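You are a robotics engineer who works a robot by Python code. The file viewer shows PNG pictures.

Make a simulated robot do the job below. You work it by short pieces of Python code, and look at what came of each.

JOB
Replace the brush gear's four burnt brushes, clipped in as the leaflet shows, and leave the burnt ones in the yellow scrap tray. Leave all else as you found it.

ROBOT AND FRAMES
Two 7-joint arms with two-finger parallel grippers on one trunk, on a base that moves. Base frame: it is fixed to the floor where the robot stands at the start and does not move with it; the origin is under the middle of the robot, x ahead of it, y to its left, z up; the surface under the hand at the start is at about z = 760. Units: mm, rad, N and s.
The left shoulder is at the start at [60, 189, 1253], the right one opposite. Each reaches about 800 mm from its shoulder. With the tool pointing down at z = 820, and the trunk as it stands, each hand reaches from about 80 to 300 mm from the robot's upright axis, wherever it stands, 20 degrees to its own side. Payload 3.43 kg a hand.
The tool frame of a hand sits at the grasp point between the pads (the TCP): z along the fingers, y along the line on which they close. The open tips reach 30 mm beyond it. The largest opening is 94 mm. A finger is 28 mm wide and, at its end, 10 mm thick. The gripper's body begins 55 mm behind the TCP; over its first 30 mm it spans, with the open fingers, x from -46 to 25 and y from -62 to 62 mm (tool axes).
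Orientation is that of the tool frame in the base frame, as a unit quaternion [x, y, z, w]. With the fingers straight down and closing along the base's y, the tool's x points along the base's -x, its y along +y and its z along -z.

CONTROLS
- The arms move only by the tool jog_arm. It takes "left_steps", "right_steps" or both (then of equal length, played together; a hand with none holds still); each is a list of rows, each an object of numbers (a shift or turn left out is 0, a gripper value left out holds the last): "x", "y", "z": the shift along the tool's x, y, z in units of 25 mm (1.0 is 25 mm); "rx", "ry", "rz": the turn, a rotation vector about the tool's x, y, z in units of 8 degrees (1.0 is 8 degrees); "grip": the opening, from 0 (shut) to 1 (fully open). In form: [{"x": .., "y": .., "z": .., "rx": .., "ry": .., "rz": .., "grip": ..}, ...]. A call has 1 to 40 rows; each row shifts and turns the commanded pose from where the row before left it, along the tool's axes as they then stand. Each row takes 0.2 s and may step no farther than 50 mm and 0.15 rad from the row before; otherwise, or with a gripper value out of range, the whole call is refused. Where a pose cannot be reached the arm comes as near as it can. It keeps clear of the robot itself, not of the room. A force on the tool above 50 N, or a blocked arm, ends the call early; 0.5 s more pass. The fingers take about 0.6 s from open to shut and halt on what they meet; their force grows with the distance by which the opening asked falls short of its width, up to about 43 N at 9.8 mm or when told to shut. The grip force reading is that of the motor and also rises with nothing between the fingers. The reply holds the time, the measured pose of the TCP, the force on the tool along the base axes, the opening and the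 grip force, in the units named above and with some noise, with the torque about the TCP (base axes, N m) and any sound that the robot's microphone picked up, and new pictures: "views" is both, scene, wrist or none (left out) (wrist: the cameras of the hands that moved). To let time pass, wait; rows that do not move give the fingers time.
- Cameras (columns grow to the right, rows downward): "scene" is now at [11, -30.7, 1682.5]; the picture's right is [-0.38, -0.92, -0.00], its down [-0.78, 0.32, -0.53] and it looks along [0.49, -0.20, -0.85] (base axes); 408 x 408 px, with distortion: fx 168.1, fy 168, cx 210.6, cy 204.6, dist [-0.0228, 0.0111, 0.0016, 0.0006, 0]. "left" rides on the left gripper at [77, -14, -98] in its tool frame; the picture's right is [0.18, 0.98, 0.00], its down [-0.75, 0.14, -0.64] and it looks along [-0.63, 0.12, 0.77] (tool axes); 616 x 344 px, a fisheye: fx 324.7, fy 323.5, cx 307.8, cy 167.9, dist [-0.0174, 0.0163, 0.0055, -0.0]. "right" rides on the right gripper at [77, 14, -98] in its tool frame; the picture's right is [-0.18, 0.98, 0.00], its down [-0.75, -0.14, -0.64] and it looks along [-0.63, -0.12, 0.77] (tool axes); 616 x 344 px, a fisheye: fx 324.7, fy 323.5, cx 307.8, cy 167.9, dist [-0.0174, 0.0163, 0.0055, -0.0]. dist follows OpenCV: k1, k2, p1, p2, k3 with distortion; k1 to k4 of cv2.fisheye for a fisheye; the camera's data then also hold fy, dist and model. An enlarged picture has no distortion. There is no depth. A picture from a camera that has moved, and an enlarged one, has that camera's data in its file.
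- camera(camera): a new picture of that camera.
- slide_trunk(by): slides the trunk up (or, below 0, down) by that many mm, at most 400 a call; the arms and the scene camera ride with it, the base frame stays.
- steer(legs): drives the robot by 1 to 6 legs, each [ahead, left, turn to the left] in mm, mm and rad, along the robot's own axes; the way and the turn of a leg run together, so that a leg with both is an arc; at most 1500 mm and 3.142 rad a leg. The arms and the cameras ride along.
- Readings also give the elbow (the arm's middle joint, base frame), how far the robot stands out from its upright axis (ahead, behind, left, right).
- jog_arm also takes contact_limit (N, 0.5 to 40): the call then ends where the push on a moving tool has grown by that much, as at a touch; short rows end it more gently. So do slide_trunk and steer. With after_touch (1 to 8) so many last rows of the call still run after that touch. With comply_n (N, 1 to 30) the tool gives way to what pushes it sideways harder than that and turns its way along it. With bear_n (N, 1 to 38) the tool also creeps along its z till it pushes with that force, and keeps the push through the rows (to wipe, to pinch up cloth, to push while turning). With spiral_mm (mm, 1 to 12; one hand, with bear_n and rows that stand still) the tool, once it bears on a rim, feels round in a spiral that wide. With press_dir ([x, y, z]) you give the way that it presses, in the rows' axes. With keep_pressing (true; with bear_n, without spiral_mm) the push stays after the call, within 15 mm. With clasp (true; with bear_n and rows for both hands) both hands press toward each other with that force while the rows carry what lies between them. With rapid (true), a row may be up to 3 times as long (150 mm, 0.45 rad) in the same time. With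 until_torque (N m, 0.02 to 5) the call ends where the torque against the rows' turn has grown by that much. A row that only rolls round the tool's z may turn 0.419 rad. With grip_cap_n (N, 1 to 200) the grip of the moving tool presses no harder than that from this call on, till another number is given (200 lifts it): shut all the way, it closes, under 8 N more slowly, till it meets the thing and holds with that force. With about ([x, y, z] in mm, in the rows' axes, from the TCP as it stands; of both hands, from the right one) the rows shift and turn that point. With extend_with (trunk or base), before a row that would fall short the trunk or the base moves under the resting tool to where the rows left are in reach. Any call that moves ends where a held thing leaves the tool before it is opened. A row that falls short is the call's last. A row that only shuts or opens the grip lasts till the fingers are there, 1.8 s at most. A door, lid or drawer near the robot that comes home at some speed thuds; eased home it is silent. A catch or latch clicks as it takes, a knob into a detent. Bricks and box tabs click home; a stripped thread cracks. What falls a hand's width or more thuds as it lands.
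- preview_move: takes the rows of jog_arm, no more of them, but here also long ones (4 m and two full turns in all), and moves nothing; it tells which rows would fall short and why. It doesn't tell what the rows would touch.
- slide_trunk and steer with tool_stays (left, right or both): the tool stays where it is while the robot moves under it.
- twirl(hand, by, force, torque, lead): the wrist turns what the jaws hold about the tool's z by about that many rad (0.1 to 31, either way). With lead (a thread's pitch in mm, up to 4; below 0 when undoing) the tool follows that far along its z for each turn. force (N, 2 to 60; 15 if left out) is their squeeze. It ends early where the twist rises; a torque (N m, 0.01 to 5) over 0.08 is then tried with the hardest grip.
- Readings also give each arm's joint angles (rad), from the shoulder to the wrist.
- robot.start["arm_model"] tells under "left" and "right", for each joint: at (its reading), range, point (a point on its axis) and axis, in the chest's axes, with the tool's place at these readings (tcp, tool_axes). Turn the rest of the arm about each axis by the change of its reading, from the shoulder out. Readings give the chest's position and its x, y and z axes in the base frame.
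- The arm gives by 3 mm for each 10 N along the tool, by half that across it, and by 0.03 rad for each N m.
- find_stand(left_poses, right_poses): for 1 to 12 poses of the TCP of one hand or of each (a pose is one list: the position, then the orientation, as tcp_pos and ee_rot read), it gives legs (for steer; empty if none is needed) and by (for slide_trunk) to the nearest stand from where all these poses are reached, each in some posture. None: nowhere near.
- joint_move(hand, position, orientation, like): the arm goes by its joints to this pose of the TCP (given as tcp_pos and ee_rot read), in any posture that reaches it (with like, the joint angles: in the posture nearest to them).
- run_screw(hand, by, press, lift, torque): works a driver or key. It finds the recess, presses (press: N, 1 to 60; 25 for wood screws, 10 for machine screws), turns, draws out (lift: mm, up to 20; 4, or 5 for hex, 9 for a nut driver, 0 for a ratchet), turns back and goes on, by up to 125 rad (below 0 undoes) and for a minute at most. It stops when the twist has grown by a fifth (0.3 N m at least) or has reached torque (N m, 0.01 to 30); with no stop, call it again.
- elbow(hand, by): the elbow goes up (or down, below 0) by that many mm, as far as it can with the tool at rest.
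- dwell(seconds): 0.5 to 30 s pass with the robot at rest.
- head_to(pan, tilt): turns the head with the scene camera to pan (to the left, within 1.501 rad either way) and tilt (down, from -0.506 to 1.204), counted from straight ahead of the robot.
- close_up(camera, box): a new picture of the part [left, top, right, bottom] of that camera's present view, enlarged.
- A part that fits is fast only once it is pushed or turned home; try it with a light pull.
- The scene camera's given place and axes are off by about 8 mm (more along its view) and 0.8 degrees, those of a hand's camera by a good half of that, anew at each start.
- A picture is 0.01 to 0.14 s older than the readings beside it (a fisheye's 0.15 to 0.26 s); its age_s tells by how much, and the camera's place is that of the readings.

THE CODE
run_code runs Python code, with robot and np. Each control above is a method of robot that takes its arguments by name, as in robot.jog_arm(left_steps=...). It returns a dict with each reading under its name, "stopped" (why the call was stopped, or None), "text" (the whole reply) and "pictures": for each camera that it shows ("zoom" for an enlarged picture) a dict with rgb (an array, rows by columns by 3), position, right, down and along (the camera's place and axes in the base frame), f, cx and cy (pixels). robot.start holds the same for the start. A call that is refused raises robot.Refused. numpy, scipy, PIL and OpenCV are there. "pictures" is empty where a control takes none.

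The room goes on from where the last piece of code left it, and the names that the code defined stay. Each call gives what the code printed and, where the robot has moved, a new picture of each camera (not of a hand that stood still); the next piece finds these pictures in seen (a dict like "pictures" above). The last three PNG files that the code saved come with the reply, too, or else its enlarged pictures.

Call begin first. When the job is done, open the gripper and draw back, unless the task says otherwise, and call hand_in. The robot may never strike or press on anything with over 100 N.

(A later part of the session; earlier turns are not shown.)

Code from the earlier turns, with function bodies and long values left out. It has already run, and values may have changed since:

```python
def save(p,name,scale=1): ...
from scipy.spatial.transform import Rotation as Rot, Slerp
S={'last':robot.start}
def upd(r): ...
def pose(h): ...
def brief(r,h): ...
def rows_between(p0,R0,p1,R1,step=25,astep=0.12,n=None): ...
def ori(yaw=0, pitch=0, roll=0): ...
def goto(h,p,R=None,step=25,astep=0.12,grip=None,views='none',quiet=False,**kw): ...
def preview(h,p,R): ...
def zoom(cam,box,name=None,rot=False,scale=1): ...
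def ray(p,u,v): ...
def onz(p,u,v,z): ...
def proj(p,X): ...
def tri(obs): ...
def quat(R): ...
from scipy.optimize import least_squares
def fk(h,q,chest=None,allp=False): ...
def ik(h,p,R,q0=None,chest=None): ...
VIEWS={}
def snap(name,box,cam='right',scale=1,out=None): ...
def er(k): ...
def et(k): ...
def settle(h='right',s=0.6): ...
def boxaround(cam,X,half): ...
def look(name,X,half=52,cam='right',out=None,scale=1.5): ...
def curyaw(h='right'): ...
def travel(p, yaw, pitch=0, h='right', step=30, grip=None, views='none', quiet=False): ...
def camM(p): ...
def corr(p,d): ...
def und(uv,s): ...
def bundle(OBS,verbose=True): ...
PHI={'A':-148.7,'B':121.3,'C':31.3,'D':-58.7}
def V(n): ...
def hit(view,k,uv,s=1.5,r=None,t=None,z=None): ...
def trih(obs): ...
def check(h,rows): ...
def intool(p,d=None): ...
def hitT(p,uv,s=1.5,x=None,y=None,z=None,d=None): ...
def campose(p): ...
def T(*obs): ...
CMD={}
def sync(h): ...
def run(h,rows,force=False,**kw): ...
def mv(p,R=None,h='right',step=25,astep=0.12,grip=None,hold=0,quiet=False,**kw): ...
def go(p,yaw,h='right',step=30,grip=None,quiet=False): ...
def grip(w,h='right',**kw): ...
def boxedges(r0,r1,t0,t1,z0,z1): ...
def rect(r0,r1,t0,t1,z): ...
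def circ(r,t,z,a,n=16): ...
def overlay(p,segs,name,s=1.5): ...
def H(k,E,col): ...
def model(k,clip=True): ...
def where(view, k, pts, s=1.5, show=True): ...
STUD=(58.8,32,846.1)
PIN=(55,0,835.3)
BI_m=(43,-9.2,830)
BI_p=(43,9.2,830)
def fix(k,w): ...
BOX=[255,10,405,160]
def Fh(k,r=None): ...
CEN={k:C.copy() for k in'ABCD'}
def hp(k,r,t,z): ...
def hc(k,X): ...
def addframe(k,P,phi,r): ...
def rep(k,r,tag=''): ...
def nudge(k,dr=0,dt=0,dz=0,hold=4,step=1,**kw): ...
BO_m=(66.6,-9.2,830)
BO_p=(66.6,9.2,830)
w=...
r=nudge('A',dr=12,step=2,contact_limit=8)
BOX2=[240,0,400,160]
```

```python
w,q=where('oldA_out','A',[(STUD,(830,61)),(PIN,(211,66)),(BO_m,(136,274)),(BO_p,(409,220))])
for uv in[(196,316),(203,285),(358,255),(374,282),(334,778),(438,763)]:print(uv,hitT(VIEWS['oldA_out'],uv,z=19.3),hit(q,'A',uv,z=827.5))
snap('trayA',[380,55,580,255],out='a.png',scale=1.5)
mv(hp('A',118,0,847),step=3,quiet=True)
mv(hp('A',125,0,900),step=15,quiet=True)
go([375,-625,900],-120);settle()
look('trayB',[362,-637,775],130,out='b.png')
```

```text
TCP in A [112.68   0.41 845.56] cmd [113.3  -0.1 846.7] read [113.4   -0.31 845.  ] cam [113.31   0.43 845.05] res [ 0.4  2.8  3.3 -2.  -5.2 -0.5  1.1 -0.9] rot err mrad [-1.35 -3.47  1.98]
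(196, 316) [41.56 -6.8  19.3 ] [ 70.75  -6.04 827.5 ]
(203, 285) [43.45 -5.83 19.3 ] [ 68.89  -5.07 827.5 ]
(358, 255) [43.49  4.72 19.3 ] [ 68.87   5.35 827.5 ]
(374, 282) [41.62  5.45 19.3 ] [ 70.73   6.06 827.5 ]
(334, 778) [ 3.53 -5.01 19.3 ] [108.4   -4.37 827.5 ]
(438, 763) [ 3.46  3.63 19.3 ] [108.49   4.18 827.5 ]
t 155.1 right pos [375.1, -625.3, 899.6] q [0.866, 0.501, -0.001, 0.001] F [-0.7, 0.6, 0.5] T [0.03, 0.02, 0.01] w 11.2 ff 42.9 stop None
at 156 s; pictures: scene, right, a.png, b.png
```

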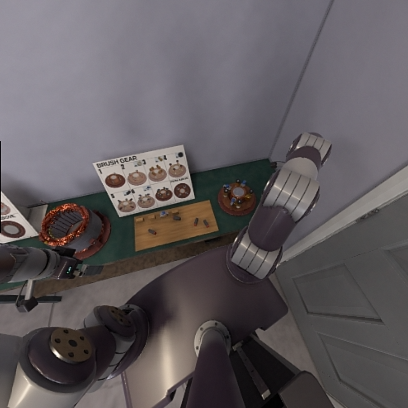

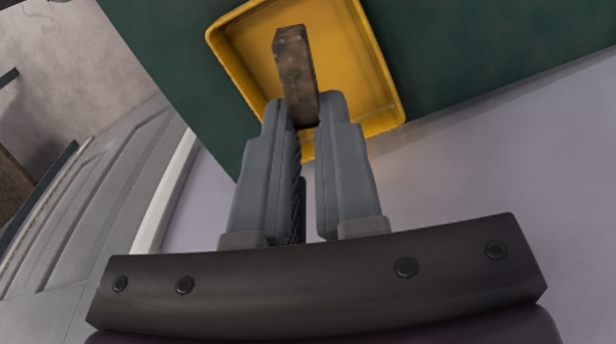

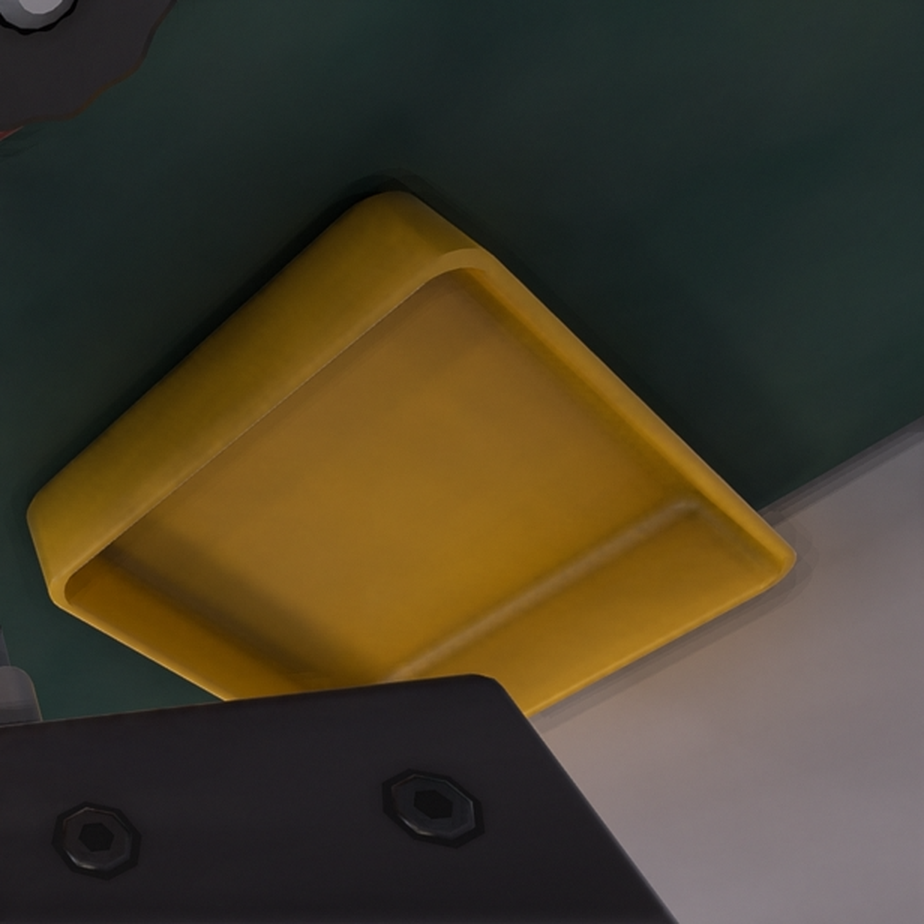

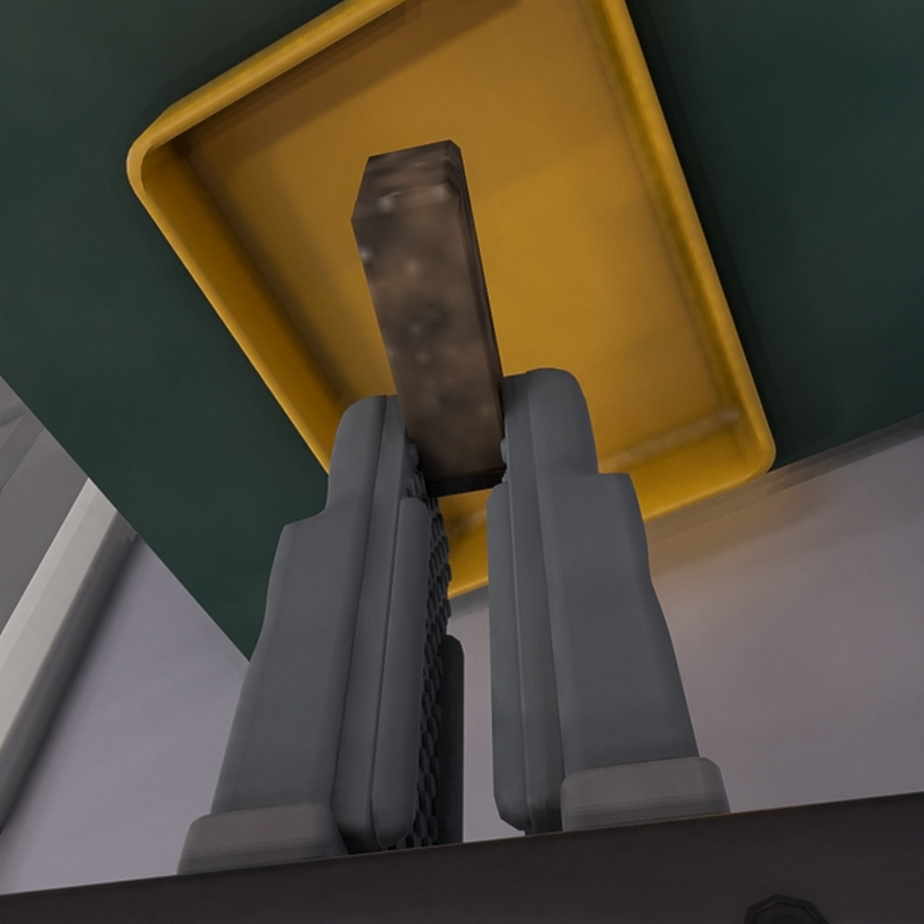

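```python
a=T(('trayA',(52,595)),('trayB',(128,165)));b=T(('trayA',(795,557)),('trayB',(774,465)));print(a,b)
zr=(a[0][2]+b[0][2])/2
c=onz(V('trayA'),*und((478,250),1.5),zr);print(c)
ctr=(a[0]+b[0])/2;print('centre',ctr,'axis',np.degrees(np.arctan2(*(b[0]-c)[[1,0]])),np.linalg.norm(b[0]-c),np.linalg.norm(a[0]-c))
print('table edge',[onz(V('trayB'),*und(uv,1.5),760) for uv in[(250,662),(920,415)]])
print('floor',T(('trayA',(697,505)),('trayB',(738,412))),T(('trayA',(110,555)),('trayB',(185,152))))
```

```text
(array([ 336.28, -565.33,  788.78]), [0.65, 0.65]) (array([ 399.3 , -712.1 ,  783.59]), [0.93, 0.93])
[ 429.83 -591.25  786.19]
centre [ 367.79 -638.72  786.19] axis -104.17624426265311 124.68143348560805 97.10183314962215
table edge [array([ 228.7, -685.2,  760. ]), array([ 432.66, -739.56,  760.  ])]
floor (array([ 397.22, -703.85,  766.39]), [0.22, 0.22]) (array([ 347.72, -571.63,  787.03]), [2.29, 2.29])
at 156 s; pictures: none, as the robot has not moved
```

```python
addframe('T',(367.8,-638.7),-104.2,0)
def totray(r_,t_,zb=39):
    go(hp('T',r_,t_,890),PHI['T'],quiet=True)
    mv(hp('T',r_,t_,792+zb),step=15,hold=1,quiet=True)
    r=mv(hp('T',r_,t_,760+zb),step=2,hold=2,contact_limit=2.5,quiet=True);rep('T',r)
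    return r
totray(-10,-24)
```

```text
t 162.2 right pos [347.5, -623.3, 802.5] q [0.79, 0.613, 0.0, -0.001] F [-0.1, -0.4, -0.1] T [0.0, -0.03, -0.02] w 11.2 ff 42.8 stop stopped in row 16 (right hand): the force on the tool changed by as much as was asked; the commanded pose now lies on the row's line, as far along as the tool got
 cmd [-10.28 -23.91 801.69] read [ -9.95 -23.46 802.5 ] F [ 0.4  0.  -0.1] T [ 0.03  0.01 -0.02] w 11.2 stopped in row 16 (right hand): the force on the tool changed by as much as was asked; the
at 162 s; pictures: scene, right
```

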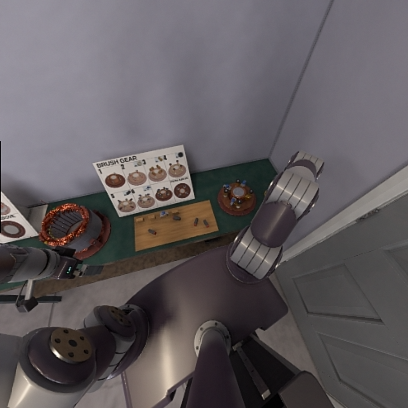

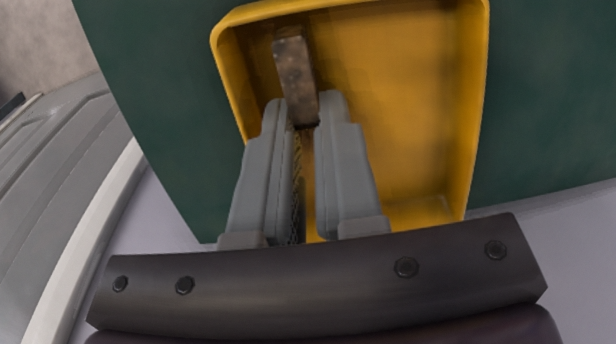

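```python
grip(17)
mv(CMD['right'][0]+[0,0,40],step=10,quiet=True)
snap('t',[200,0,460,260],out='b.png',scale=1)
mv(CMD['right'][0]*[1,1,0]+[0,0,915],quiet=True)
def brushframe(name,view,cap,nose,z=788):
    p=V(view)
    c=np.mean([onz(p,*und(uv,1.5),z) for uv in cap],0);n=np.mean([onz(p,*und(uv,1.5),z) for uv in nose],0)
    phi=np.degrees(np.arctan2(*(c-n)[[1,0]]));addframe(name,c,phi,79.7)
    print(name,'cap',c,'nose',n,'len',np.linalg.norm(c-n),'phi',phi)
brushframe('n1','b12b',[(243,775),(279,834)],[(493,672),(526,735)])
brushframe('n2','b12b',[(347,384),(386,293)],[(626,497),(672,407)])
brushframe('n3','b34a',[(332,350),(315,438)],[(24,264),(16,362)])
brushframe('n4','b4b',[(328,498),(438,560)],[(540,100),(666,187)])
go([400,-330,915],0,quiet=True)
go(hp('n2',83.3,0,880),PHI['n2'],grip=20/94,quiet=True)
mv(hp('n2',83.3,0,835),step=15,hold=2);print(S['last']['right_joint angles'])
snap('t',BOX2)
overlay(V('t'),H('n2',rect(41.7,79.7,-6.15,6.15,788),(0,255,0)),'a.png')
```

```text
t 163.3 right pos [347.1, -623.7, 802.2] q [0.79, 0.613, 0.0, -0.002] F [-0.6, 0.5, 0.0] T [0.01, 0.0, 0.02] w 17.4 ff 0.1 stop None
n1 cap [ 400.34 -198.39  788.  ] nose [ 439.03 -196.76  788.  ] len 38.72112056944244 phi -177.58921788594066
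n2 cap [ 439.54 -142.74  788.  ] nose [ 466.6  -169.59  788.  ] len 38.11933339954618 phi 135.2248718145035
n3 cap [532.12 -59.44 788.  ] nose [508.54 -89.14 788.  ] len 37.91797934057591 phi 51.56246783509034
n4 cap [494.85  52.74 788.  ] nose [524.85  75.51 788.  ] len 37.6586606415129 phi -142.80202895232983
t 174.7 right pos [433.8, -141.2, 834.2] q [0.926, -0.379, 0.002, 0.003] F [-0.5, 0.0, 1.3] T [0.03, -0.04, 0.02] w 20.3 ff 0.1 stop None
[-0.195, 0.284, 1.164, 1.475, -0.026, 0.218, -2.143]
at 175 s; pictures: scene, right, b.png, a.png
```

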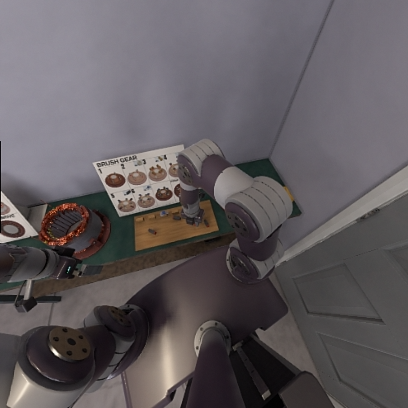

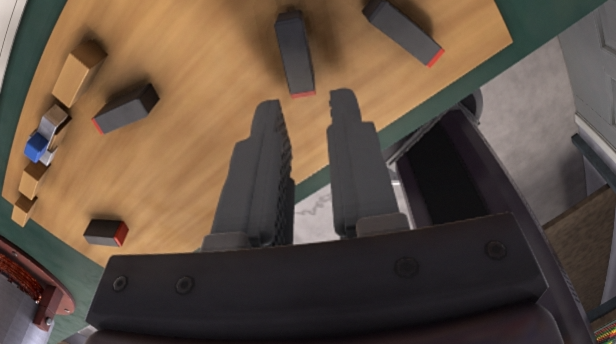

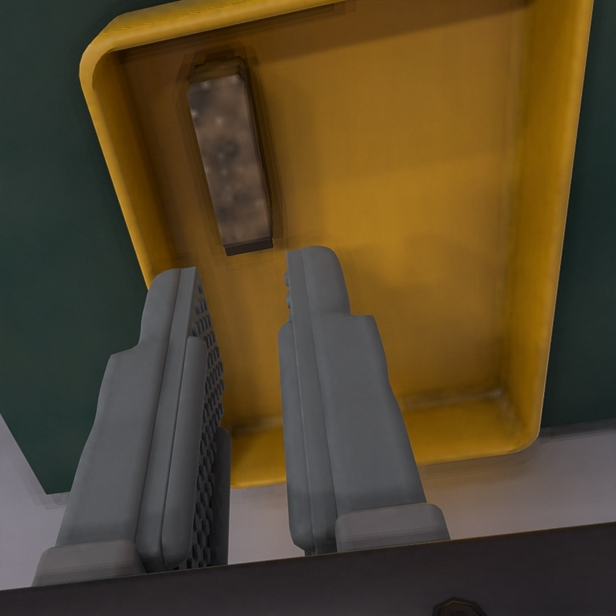

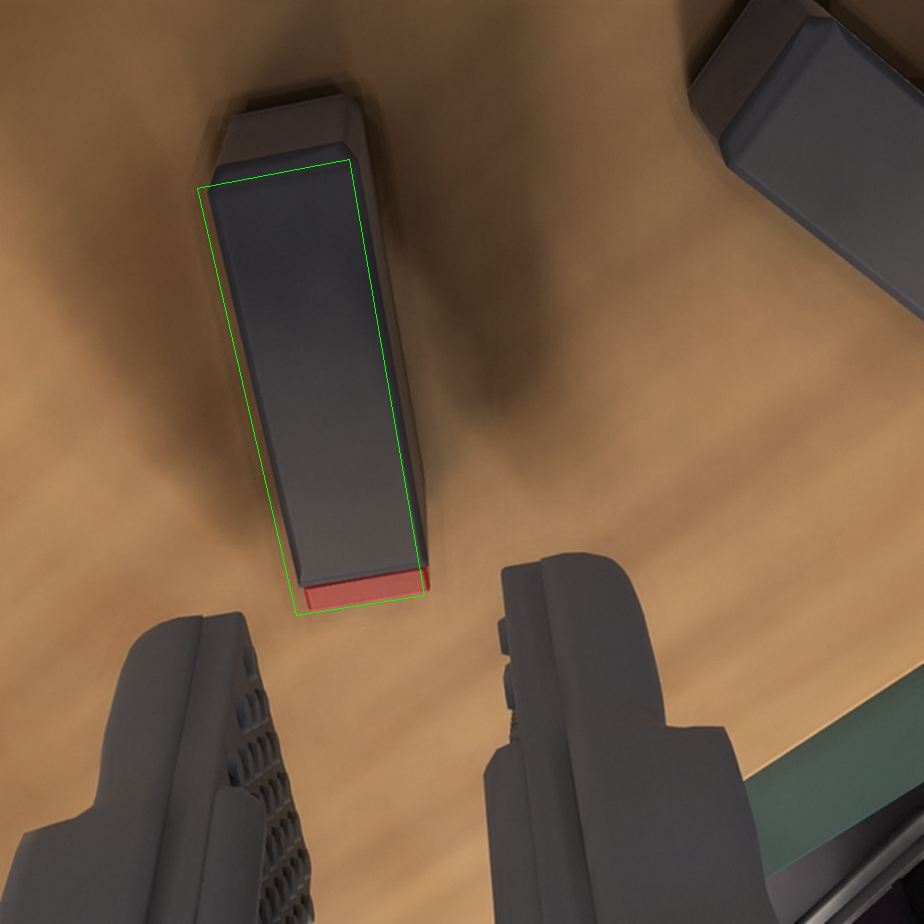

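```python
def NB(z=788): return [(41.7,-6.15,z),(41.7,6.15,z),(77.3,-6.15,z),(77.3,6.15,z)]
w,q=where('t','n2',list(zip(NB(),[(207,190),(359,162),(298,586),(428,566)])))
fix('n2',w)
mv(hp('n2',82.8,0,824),step=6,hold=1,quiet=True)
r=mv(hp('n2',82.8,0,806.5),step=3,hold=3,contact_limit=3,quiet=True);rep('n2',r)
snap('t',BOX2,out='a.png',scale=1.5)
```

```text
TCP in n2 [ 84.74   2.32 834.85] cmd [ 83.3  -0.  835. ] read [ 84.86   2.95 834.2 ] cam [ 85.12   2.93 833.66] res [ 0.2 -1.3 -0.8 -1.5  0.3  2.1 -0.2  1.7] rot err mrad [-1.51  6.75 -6.85]
 cmd [ 82.8  -0.  806.5] read [ 82.3   -0.44 806.7 ] F [-0.8  0.4  1.3] T [ 0.02  0.02 -0.01] w 20.3
at 177 s; pictures: scene, right, a.png
```

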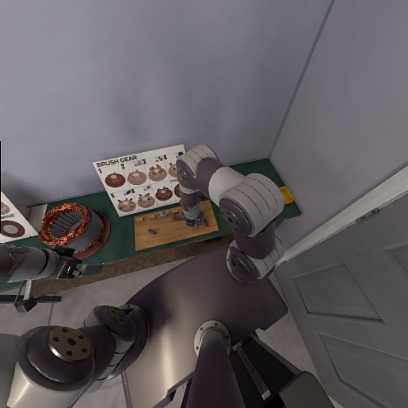

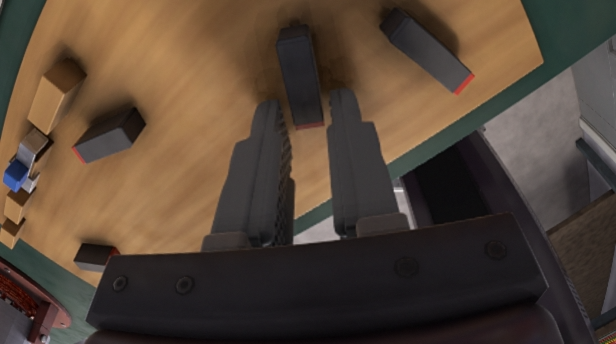

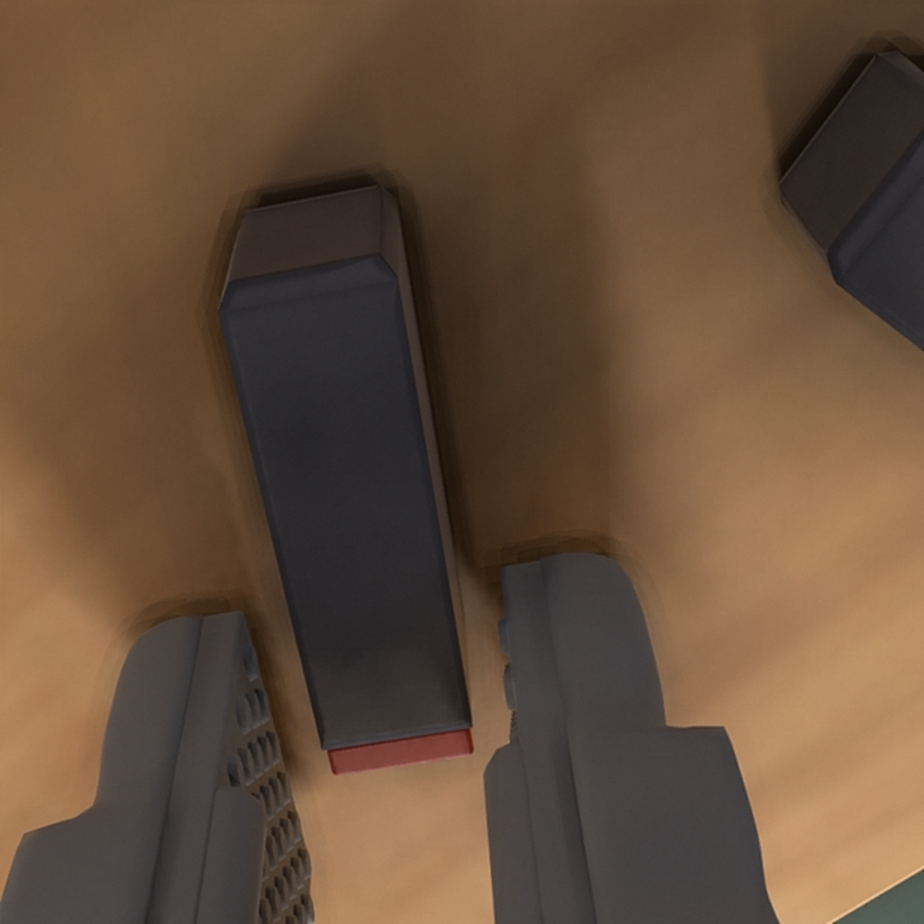

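```python
w,q=where('t','n2',list(zip(NB(),[(219,313),(398,281),(322,750),(472,727)])))
fix('n2',w)
r=mv(hp('n2',82.6,0,806.5),step=1,hold=2,quiet=True);rep('n2',r)
r=grip(0);rep('n2',r)
z=snap('new2_board',BOX2);print(campose(z)[0])
mv(CMD['right'][0]+[0,0,30],step=6,hold=2)
snap('new2_held',BOX2,out='a.png',scale=1.5)
```

```text
TCP in n2 [ 83.17  -0.69 807.81] cmd [ 82.8  -0.  806.5] read [ 82.3   -0.44 806.7 ] cam [ 83.95  -0.23 806.17] res [-0.3 -1.  -0.7 -1.5  0.8  1.7  0.3  2. ] rot err mrad [-2.11  6.57 -3.53]
 cmd [ 82.6  -0.  806.5] read [ 82.31   0.55 805.9 ] F [-0.7 -0.4  0.1] T [ 0.02 -0.01  0.  ] w 20.3  
t 179.5 right pos [437.5, -141.1, 805.9] q [0.926, -0.378, 0.003, 0.003] F [0.1, 0.7, 0.9] T [-0.04, -0.05, 0.02] w 11.2 ff 42.9 stop None
 cmd [ 82.6  -0.  806.5] read [ 82.31   0.27 805.9 ] F [ 0.4 -0.6  0.9] T [-0.01  0.06  0.02] w 11.2  
[ 436.53 -141.43  804.96]
t 181.3 right pos [437.6, -140.8, 834.6] q [0.926, -0.378, 0.003, 0.002] F [0.1, 0.7, -0.1] T [0.0, 0.01, -0.01] w 11.2 ff 43.1 stop None
at 181 s; pictures: scene, right, a.png
```

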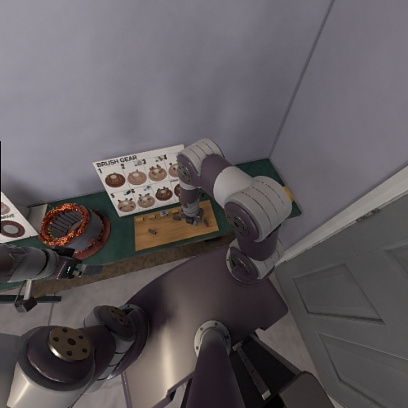

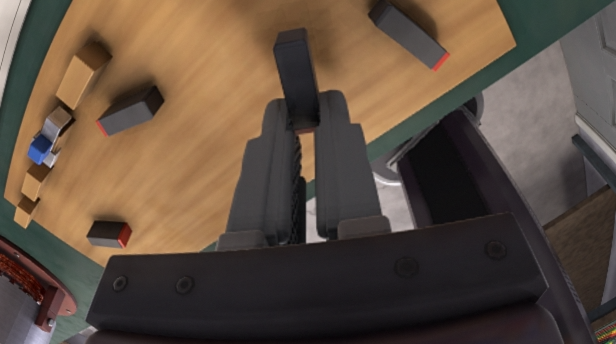

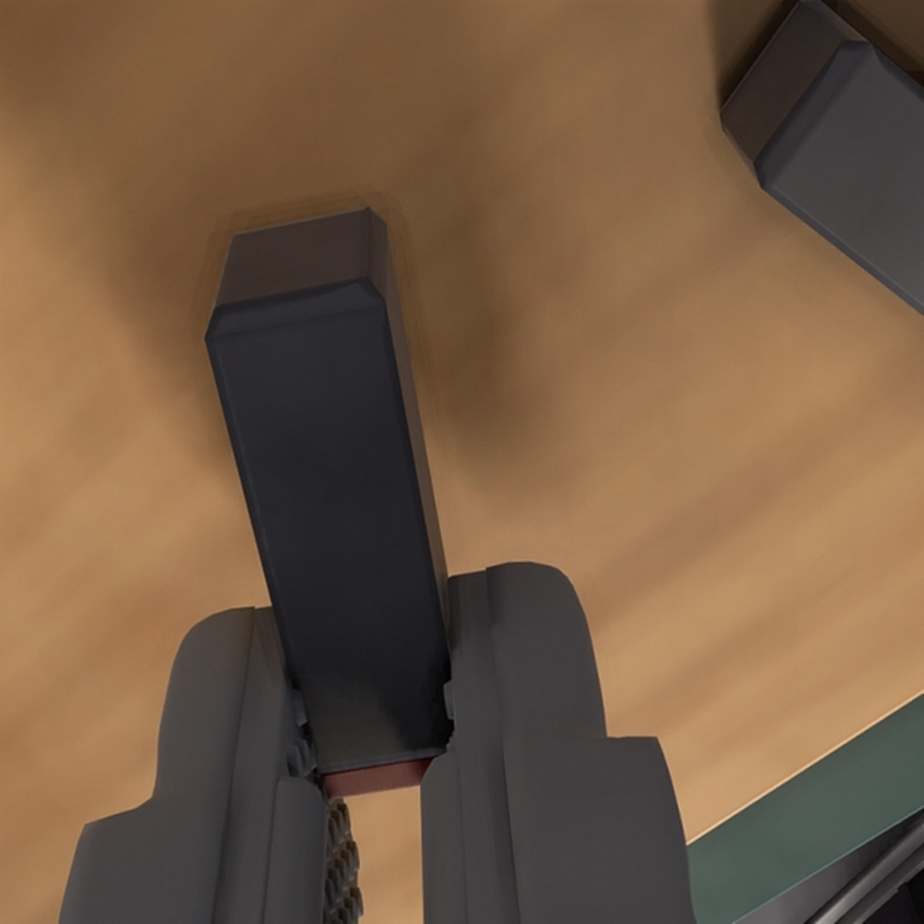

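```python
for z_ in(17,18,19):
    a=[hitT(VIEWS['new2_held'],uv,z=z_) for uv in[(205,340),(385,307),(330,797),(420,784)]];print(z_,a,(a[0][0]+a[1][0]-a[2][0]-a[3][0])/2)
mv(CMD['right'][0]*[1,1,0]+[0,0,905],quiet=True)
go([400,-330,910],0,quiet=True)
go(hp('A',116,0,905),PHI['A'],quiet=True)
mv(hp('A',116,0,860),step=15,quiet=True)
r=mv(hp('A',114,0,845.3),step=5,hold=3,quiet=True,contact_limit=4);rep('A',r)
snap('t',BOX2,out='a.png',scale=1.5)
```

```text
17 [array([40.63, -6.2 , 17.  ]), array([40.61,  6.02, 17.  ]), array([ 3.26, -5.33, 17.  ]), array([ 3.21,  2.07, 17.  ])] 37.387424961967724
18 [array([40.31, -6.38, 18.  ]), array([40.3 ,  5.96, 18.  ]), array([ 2.6, -5.5, 18. ]), array([ 2.56,  1.97, 18.  ])] 37.72675948419125
19 [array([40.  , -6.55, 19.  ]), array([39.98,  5.9 , 19.  ]), array([ 1.95, -5.66, 19.  ]), array([ 1.9 ,  1.88, 19.  ])] 38.066094006414765
 cmd [114.    0.  845.3] read [111.64   1.23 844.6 ] F [ 1.  -0.  -0.4] T [ 0.02 -0.04 -0.01] w 11.2
at 194 s; pictures: scene, right, a.png
```

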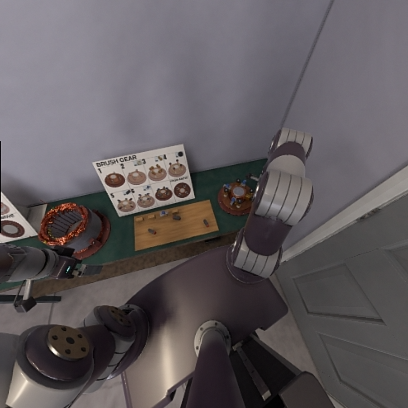

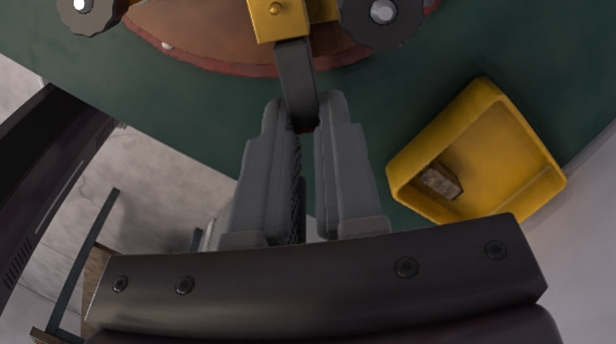

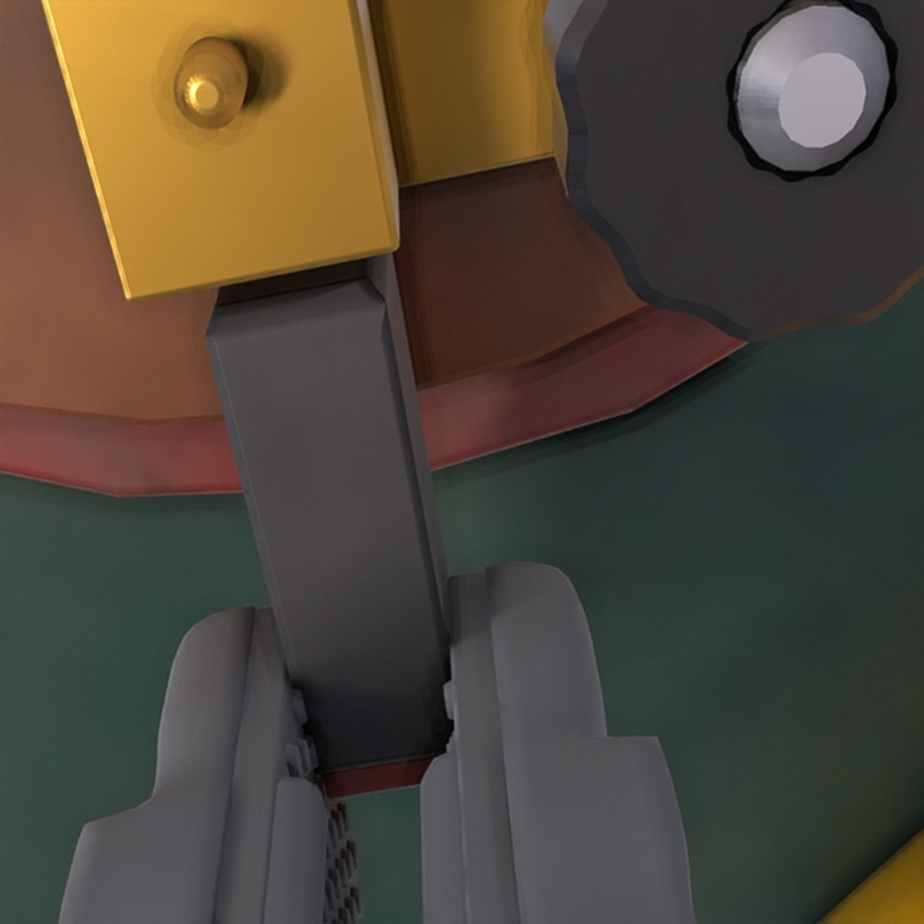

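```python
w,q=where('t','A',[(STUD,(822,100)),(PIN,(202,94)),(BO_m,(127,300)),(BO_p,(400,248))])
for uv in[(205,340),(385,307)]:print(hit(q,'A',uv,z=w[2]-18))
fix('A',w)
r=mv(hp('A',111,0.1,845.3),step=1,hold=3,quiet=True);rep('A',r)
for i in range(4):
    r=nudge('A',dr=-1.5,step=0.75,hold=3,contact_limit=5)
    if r['stopped'] or np.linalg.norm(Fh('A')[0])>3:break
snap('t',BOX2,out='a.png',scale=1.5)
```

```text
TCP in A [111.49   1.47 844.5 ] cmd [114.    0.  845.3] read [111.64   1.23 844.6 ] cam [112.17   0.76 844.12] res [-0.1  2.2  3.9 -0.9 -5.3 -0.9  1.3 -1. ] rot err mrad [-4.49 -4.99 -5.45]
[ 71.23  -5.   826.5 ]
[ 71.2    7.31 826.5 ]
 cmd [111.    0.1 845.3] read [112.15   1.5  844.9 ] F [-0.4  0.3 -0.3] T [ 0.01 -0.05  0.03] w 11.2  
 cmd [109.5   0.1 845.3] read [110.33   0.04 845.8 ] F [-0.9  0.5 -0.3] T [ 0.03 -0.02 -0.03] w 11.2  
 cmd [108.    0.1 845.3] read [108.29   0.34 844.9 ] F [0.2 0.3 0.3] T [0.   0.02 0.01] w 11.2  
 cmd [106.5   0.1 845.3] read [107.16   0.79 844.9 ] F [-0.3  0.5 -0.2] T [ 0.   -0.01  0.03] w 11.2  
 cmd [105.    0.1 845.3] read [106.42  -1.57 845.6 ] F [ 0.4  0.6 -0.7] T [ 0.02  0.03 -0.01] w 11.2
at 201 s; pictures: scene, right, a.png
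```

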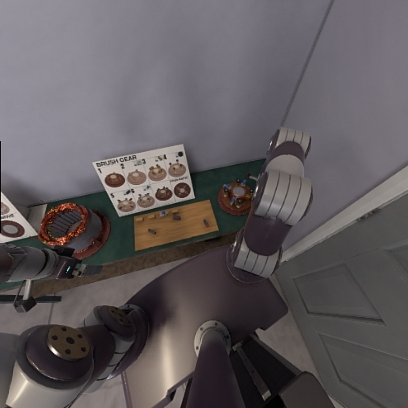

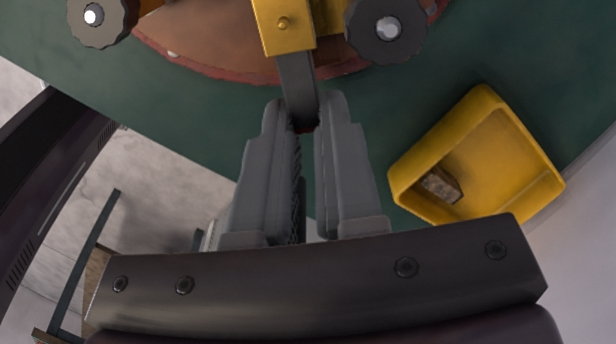

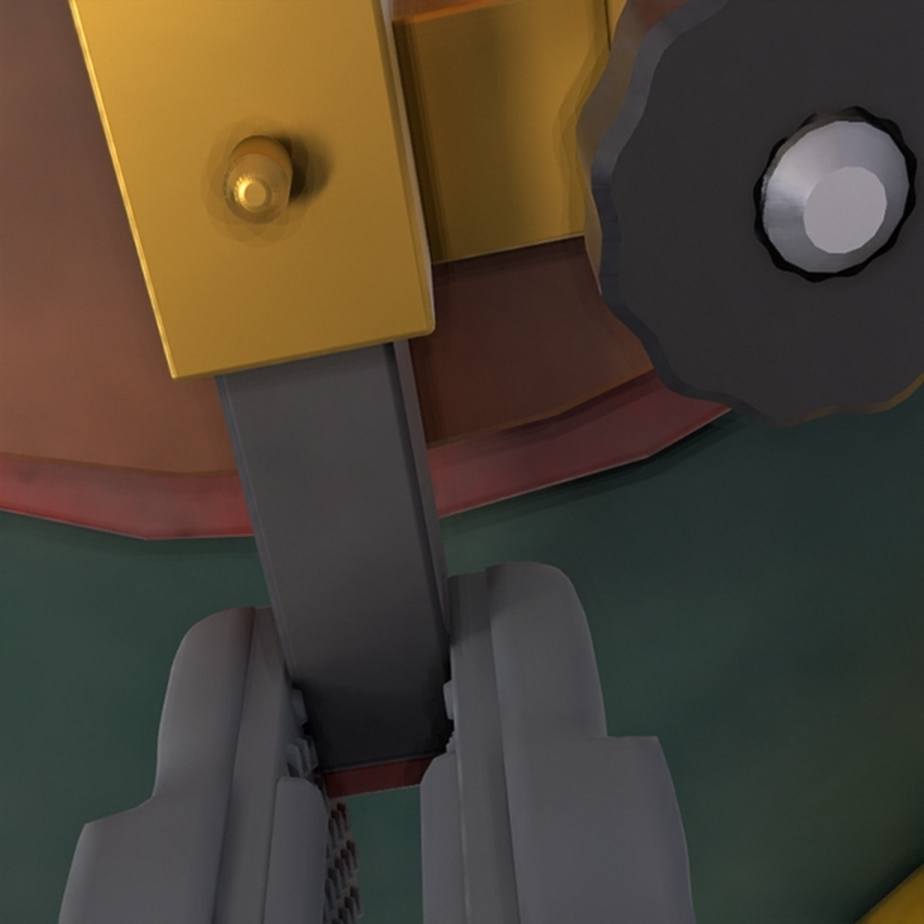

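```python
def slide_in(k,r_end,st=3,fmax=4):
    while hc(k,CMD['right'][0])[0]>r_end+0.05:
        F=Fh(k)[0];dt=np.clip(0.15*F[1],-.5,.5) if abs(F[1])>1.2 else 0;dz=np.clip(0.2*F[2],-.6,.6) if abs(F[2])>1.2 else 0
        d=min(st,hc(k,CMD['right'][0])[0]-r_end)
        r=nudge(k,dr=-d,dt=dt,dz=dz,step=1.5,hold=3,contact_limit=6)
        if r['stopped'] or Fh(k)[0][0]>fmax:return r
    return r
slide_in('A',86)
slide_in('A',80.5,st=1,fmax=2.5)
snap('t',BOX,out='a.png',scale=1.5)
```

```text
cmd [102.    0.1 845.3] read [103.17  -0.18 845.9 ] F [ 0.3  0.4 -0.3] T [ 0.05  0.01 -0.05] w 11.2  
 cmd [ 99.    0.1 845.3] read [100.43   0.32 844.9 ] F [0.8 0.5 0.7] T [ 0.   -0.01  0.04] w 11.2  
 cmd [ 96.    0.1 845.3] read [ 96.83  -0.41 846.6 ] F [ 0.  -0.5  0.8] T [-0.01 -0.02  0.02] w 11.2  
 cmd [ 93.    0.1 845.3] read [ 94.46  -0.85 845.4 ] F [ 0.3  0.2 -0.3] T [-0.04 -0.01 -0.03] w 11.2  
 cmd [ 90.    0.1 845.3] read [ 90.09  -2.06 845.4 ] F [ 0.1 -0.2  0.2] T [ 0.01 -0.03 -0.01] w 11.2  
 cmd [ 87.    0.1 845.3] read [ 88.13  -1.44 845.5 ] F [-0.4 -0.5 -0.3] T [-0.03 -0.02 -0.01] w 11.2  
 cmd [ 86.    0.1 845.3] read [ 86.45  -0.54 846.  ] F [ 0.8 -0.7  0. ] T [0.   0.   0.05] w 11.2  
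 cmd [ 85.    0.1 845.3] read [ 86.11  -0.33 845.4 ] F [-0.4 -0.5  0.2] T [-0.    0.01  0.02] w 11.2  
 cmd [ 84.    0.1 845.3] read [ 85.49  -0.19 845.5 ] F [ 0.2  1.7 -0.7] T [-0.01 -0.02 -0.02] w 11.2  
 cmd [ 83.     0.36 845.3 ] read [ 84.05   0.33 845.9 ] F [-0.3 -0.3  0.5] T [-0.03 -0.03  0.04] w 11.2  
 cmd [ 82.     0.36 845.3 ] read [ 82.95   1.59 845.6 ] F [ 0.8 -1.   0.1] T [-0.01 -0.02 -0.02] w 11.2  
 cmd [ 81.     0.36 845.3 ] read [ 81.99   1.35 846.4 ] F [ 1.  -0.3  0.6] T [-0.04  0.01  0.02] w 11.2  
 cmd [ 80.5    0.36 845.3 ] read [ 81.99   1.35 846.4 ] F [-0.1 -1.1  0.7] T [-0.02 -0.03  0.02] w 11.2
at 215 s; pictures: scene, right, a.png
```

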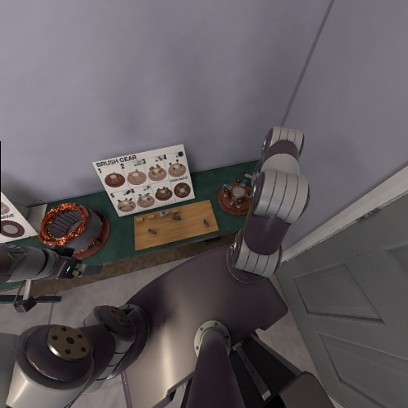

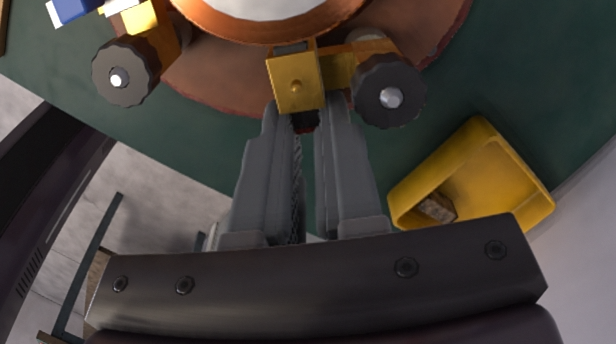

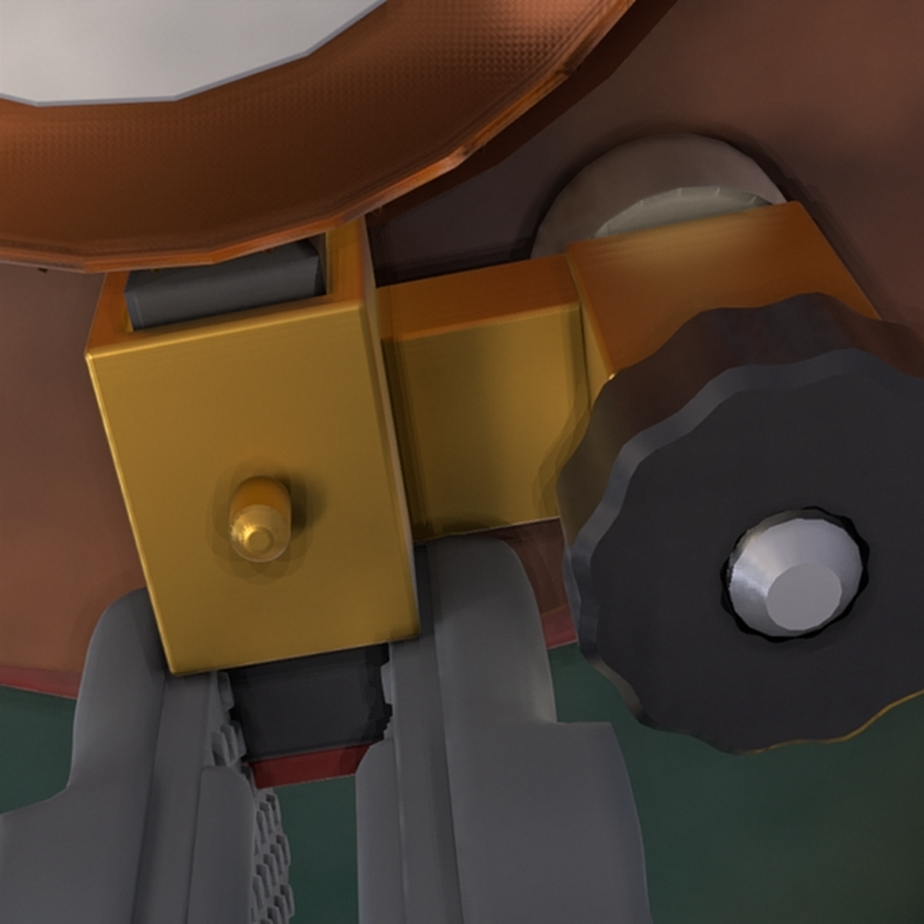

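```python
w,q=where('t','A',[(STUD,(804,596)),(PIN,(258,540)),(BI_m,(85,357)),(BI_p,(368,303)),(BO_m,(172,676)),(BO_p,(418,637))])
for i in range(3):
    r=nudge('A',dr=-0.5,hold=5)
    if Fh('A')[0][0]>2:break
snap('t',BOX,out='a.png',scale=1.5)
```

```text
TCP in A [ 80.76   0.58 846.32] cmd [ 80.5    0.36 845.3 ] read [ 81.99   1.35 846.4 ] cam [ 82.22   1.41 846.49] res [-2.6  2.1  1.7  1.1 -1.6 -2.9  2.5 -0.2 -3.4 -0.5  2.9 -0.3] rot err mrad [-3.85 -4.39 -9.3 ]
 cmd [ 80.     0.36 845.3 ] read [ 81.99   1.35 846.4 ] F [ 0.6 -0.5  0.4] T [-0.04 -0.03  0.02] w 11.2  
 cmd [ 79.5    0.36 845.3 ] read [ 81.85   1.32 846.4 ] F [ 4.5 -1.1 -0.5] T [-0.04 -0.09  0.  ] w 11.2
at 218 s; pictures: scene, a.png
```

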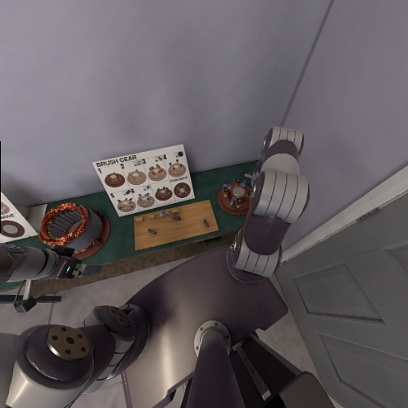

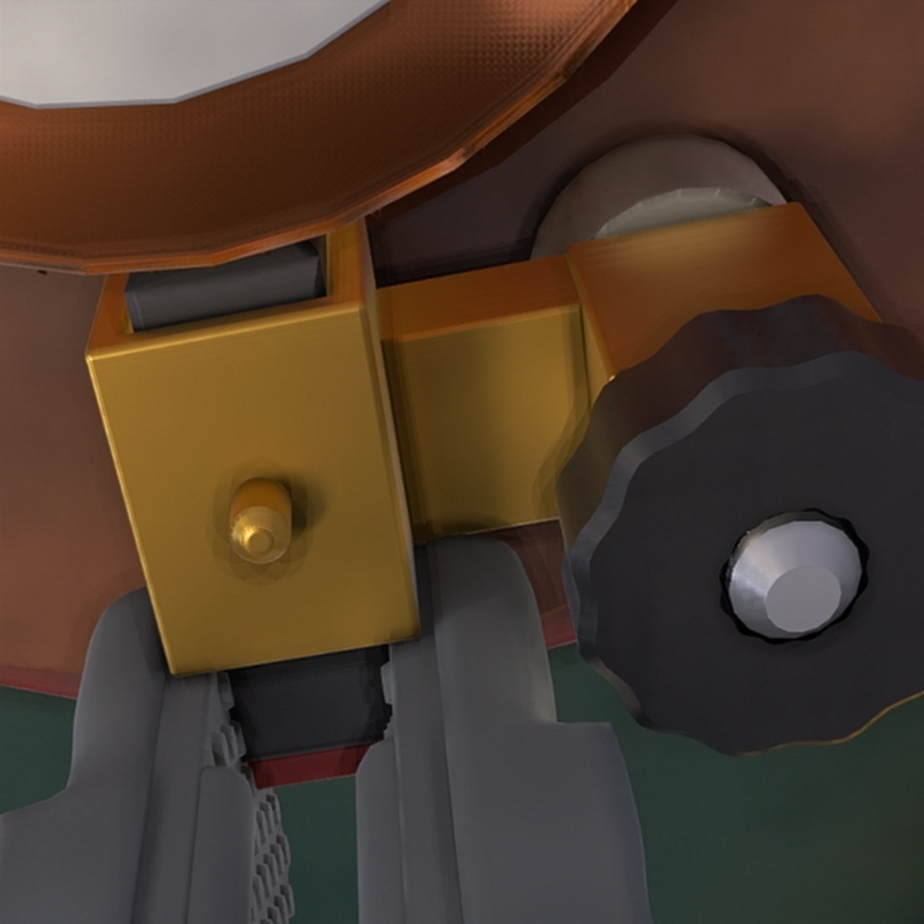

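```python
nudge('A',dr=0.6,hold=2)
r=grip(15);rep('A',r)
nudge('A',dr=3,dz=2,step=1.5,hold=1)
r=nudge('A',dz=25,step=5,hold=2)
snap('t',BOX,out='a.png',scale=1.5)
```

```text
cmd [ 80.1    0.36 845.3 ] read [ 81.85   1.32 846.4 ] F [ 2.9 -1.2  0.1] T [-0.05 -0.03  0.06] w 11.2  
t 219.7 right pos [408.4, -470.7, 847.4] q [0.962, 0.274, 0.001, -0.001] F [-0.9, -1.0, 0.1] T [-0.01, 0.02, -0.06] w 15.4 ff 0.1 stop None
 cmd [ 80.1    0.36 845.3 ] read [ 81.6    0.53 847.4 ] F [1.3 0.4 0.1] T [-0.   -0.02 -0.06] w 15.4  
 cmd [ 83.1    0.36 847.3 ] read [ 82.18   1.47 848.4 ] F [-0.8 -0.1 -0.7] T [-0.03 -0.01  0.  ] w 15.3  
 cmd [ 83.1    0.36 872.3 ] read [ 83.16   0.4  872.7 ] F [-0.5  0.2 -0.3] T [ 0.03  0.04 -0.01] w 15.3
at 222 s; pictures: scene, right, a.png
```

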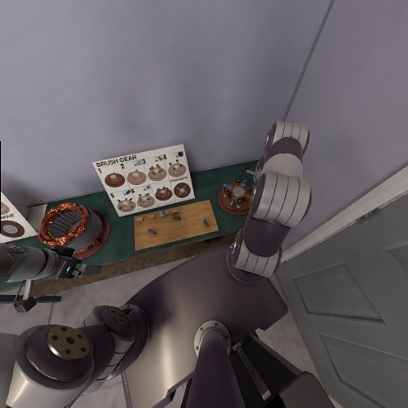

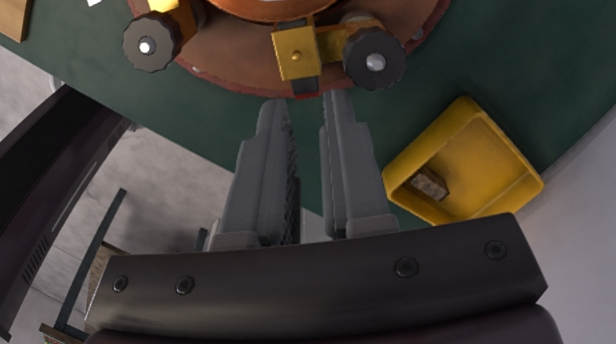

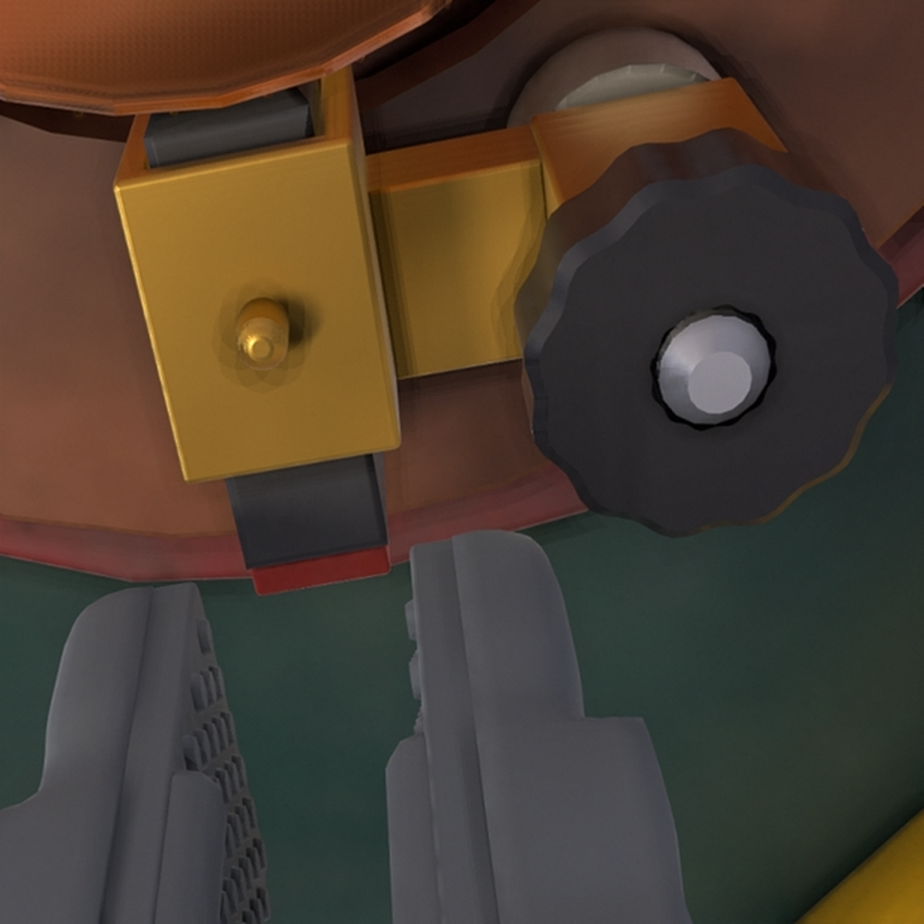

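```python
def hover(k,r_,t_,z,zs=905,grip=None,via=None):
    p=CMD['right'][0]
    if p[2]<zs-1: mv([p[0],p[1],zs],quiet=True)
    if via is not None: go(via[0],via[1],quiet=True)
    go(hp(k,r_,t_,zs),PHI[k],grip=grip,quiet=True)
    mv(hp(k,r_,t_,z+20),step=15,hold=1,quiet=True)
    sync('right')
    r=mv(hp(k,r_,t_,z),ori(PHI[k]),step=8,hold=3,quiet=True,contact_limit=4);rep(k,r)
    return r
def CLIP(dz=0): return [(47.1,-10.95,831.8+dz),(47.1,10.95,831.8+dz),(62.6,-10.95,831.8+dz),(62.6,10.95,831.8+dz),(88.6,-6,831.8+dz),(88.6,6,831.8+dz)]
def where2(view,k,pts,s=1.5):
    # locate a loose thing (x, y, yaw) relative to the hand; frame k is moved onto it, taking CMD as the hand's place
    p=V(view);Pc,Rc=campose(VIEWS[view]);Pr=VIEWS[view]['tcp'][0]
    A=np.array([a for a,_ in pts],float);U=np.array([und(b,s) for _,b in pts]);m=A.mean(0)
    z0=(Pr[2]-Pc[2])/2
    def obj(x):
        c,s_=np.cos(x[3]),np.sin(x[3]);B=A-m;B=np.c_[B[:,0]*c-B[:,1]*s_,B[:,0]*s_+B[:,1]*c,B[:,2]]+m
        return np.array([hp(k,*b) for b in B])+[x[0],x[1],0]
    def f(x):
        q=dict(p);q['position']=p['position']+[0,0,x[2]]
        return np.r_[(proj(q,obj(x))-U).ravel(),(x[2]-z0)/0.3]
    sol=least_squares(f,np.zeros(4));x=sol.x
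    PHI[k]=PHI[k]+np.degrees(x[3]);M=obj(x).mean(0)
    CEN[k]=(M-er(k)*m[0]-et(k)*m[1])*[1,1,0]
    out=hc(k,Pc+[0,0,x[2]])
    print('TCP in',k,out,'phi',round(PHI[k],2),'dyaw',np.degrees(x[3]).round(2),'res',sol.fun[:-1].round(1),'rot err mrad',(ori(PHI[k]).inv()*Rc).as_rotvec()*1000)
    CMD['right']=(hp(k,*out),Rot.concatenate([Rc,VIEWS[view]['tcp'][1]]).mean())
    return out
# reference: where the hand was on the seated clip
where('clipA_ref','A',list(zip(CLIP()[:4],[(111,361),(409,301),(162,554),(438,511)])))
addframe('K',hp('P',76.6,0.6,0),PHI['P'],78.3)
hover('K',78.3,0,845,grip=18/94)
snap('t',BOX,out='a.png',scale=1.5)
```

```text
TCP in A [ 78.67  -0.03 863.75] cmd [ 83.1    0.36 872.3 ] read [ 77.84  -1.04 864.  ] cam [ 78.69  -0.76 863.32] res [-0.8 -0.6  0.8  3.  -0.8  0.   1.4 -2.5] rot err mrad [ 1.   -2.68  1.48]
 cmd [ 78.3  -0.  845. ] read [ 79.89   0.62 844.3 ] F [-0.7  0.7  0.3] T [ 0.03  0.01 -0.02] w 18.3
at 230 s; pictures: scene, right, a.png
```

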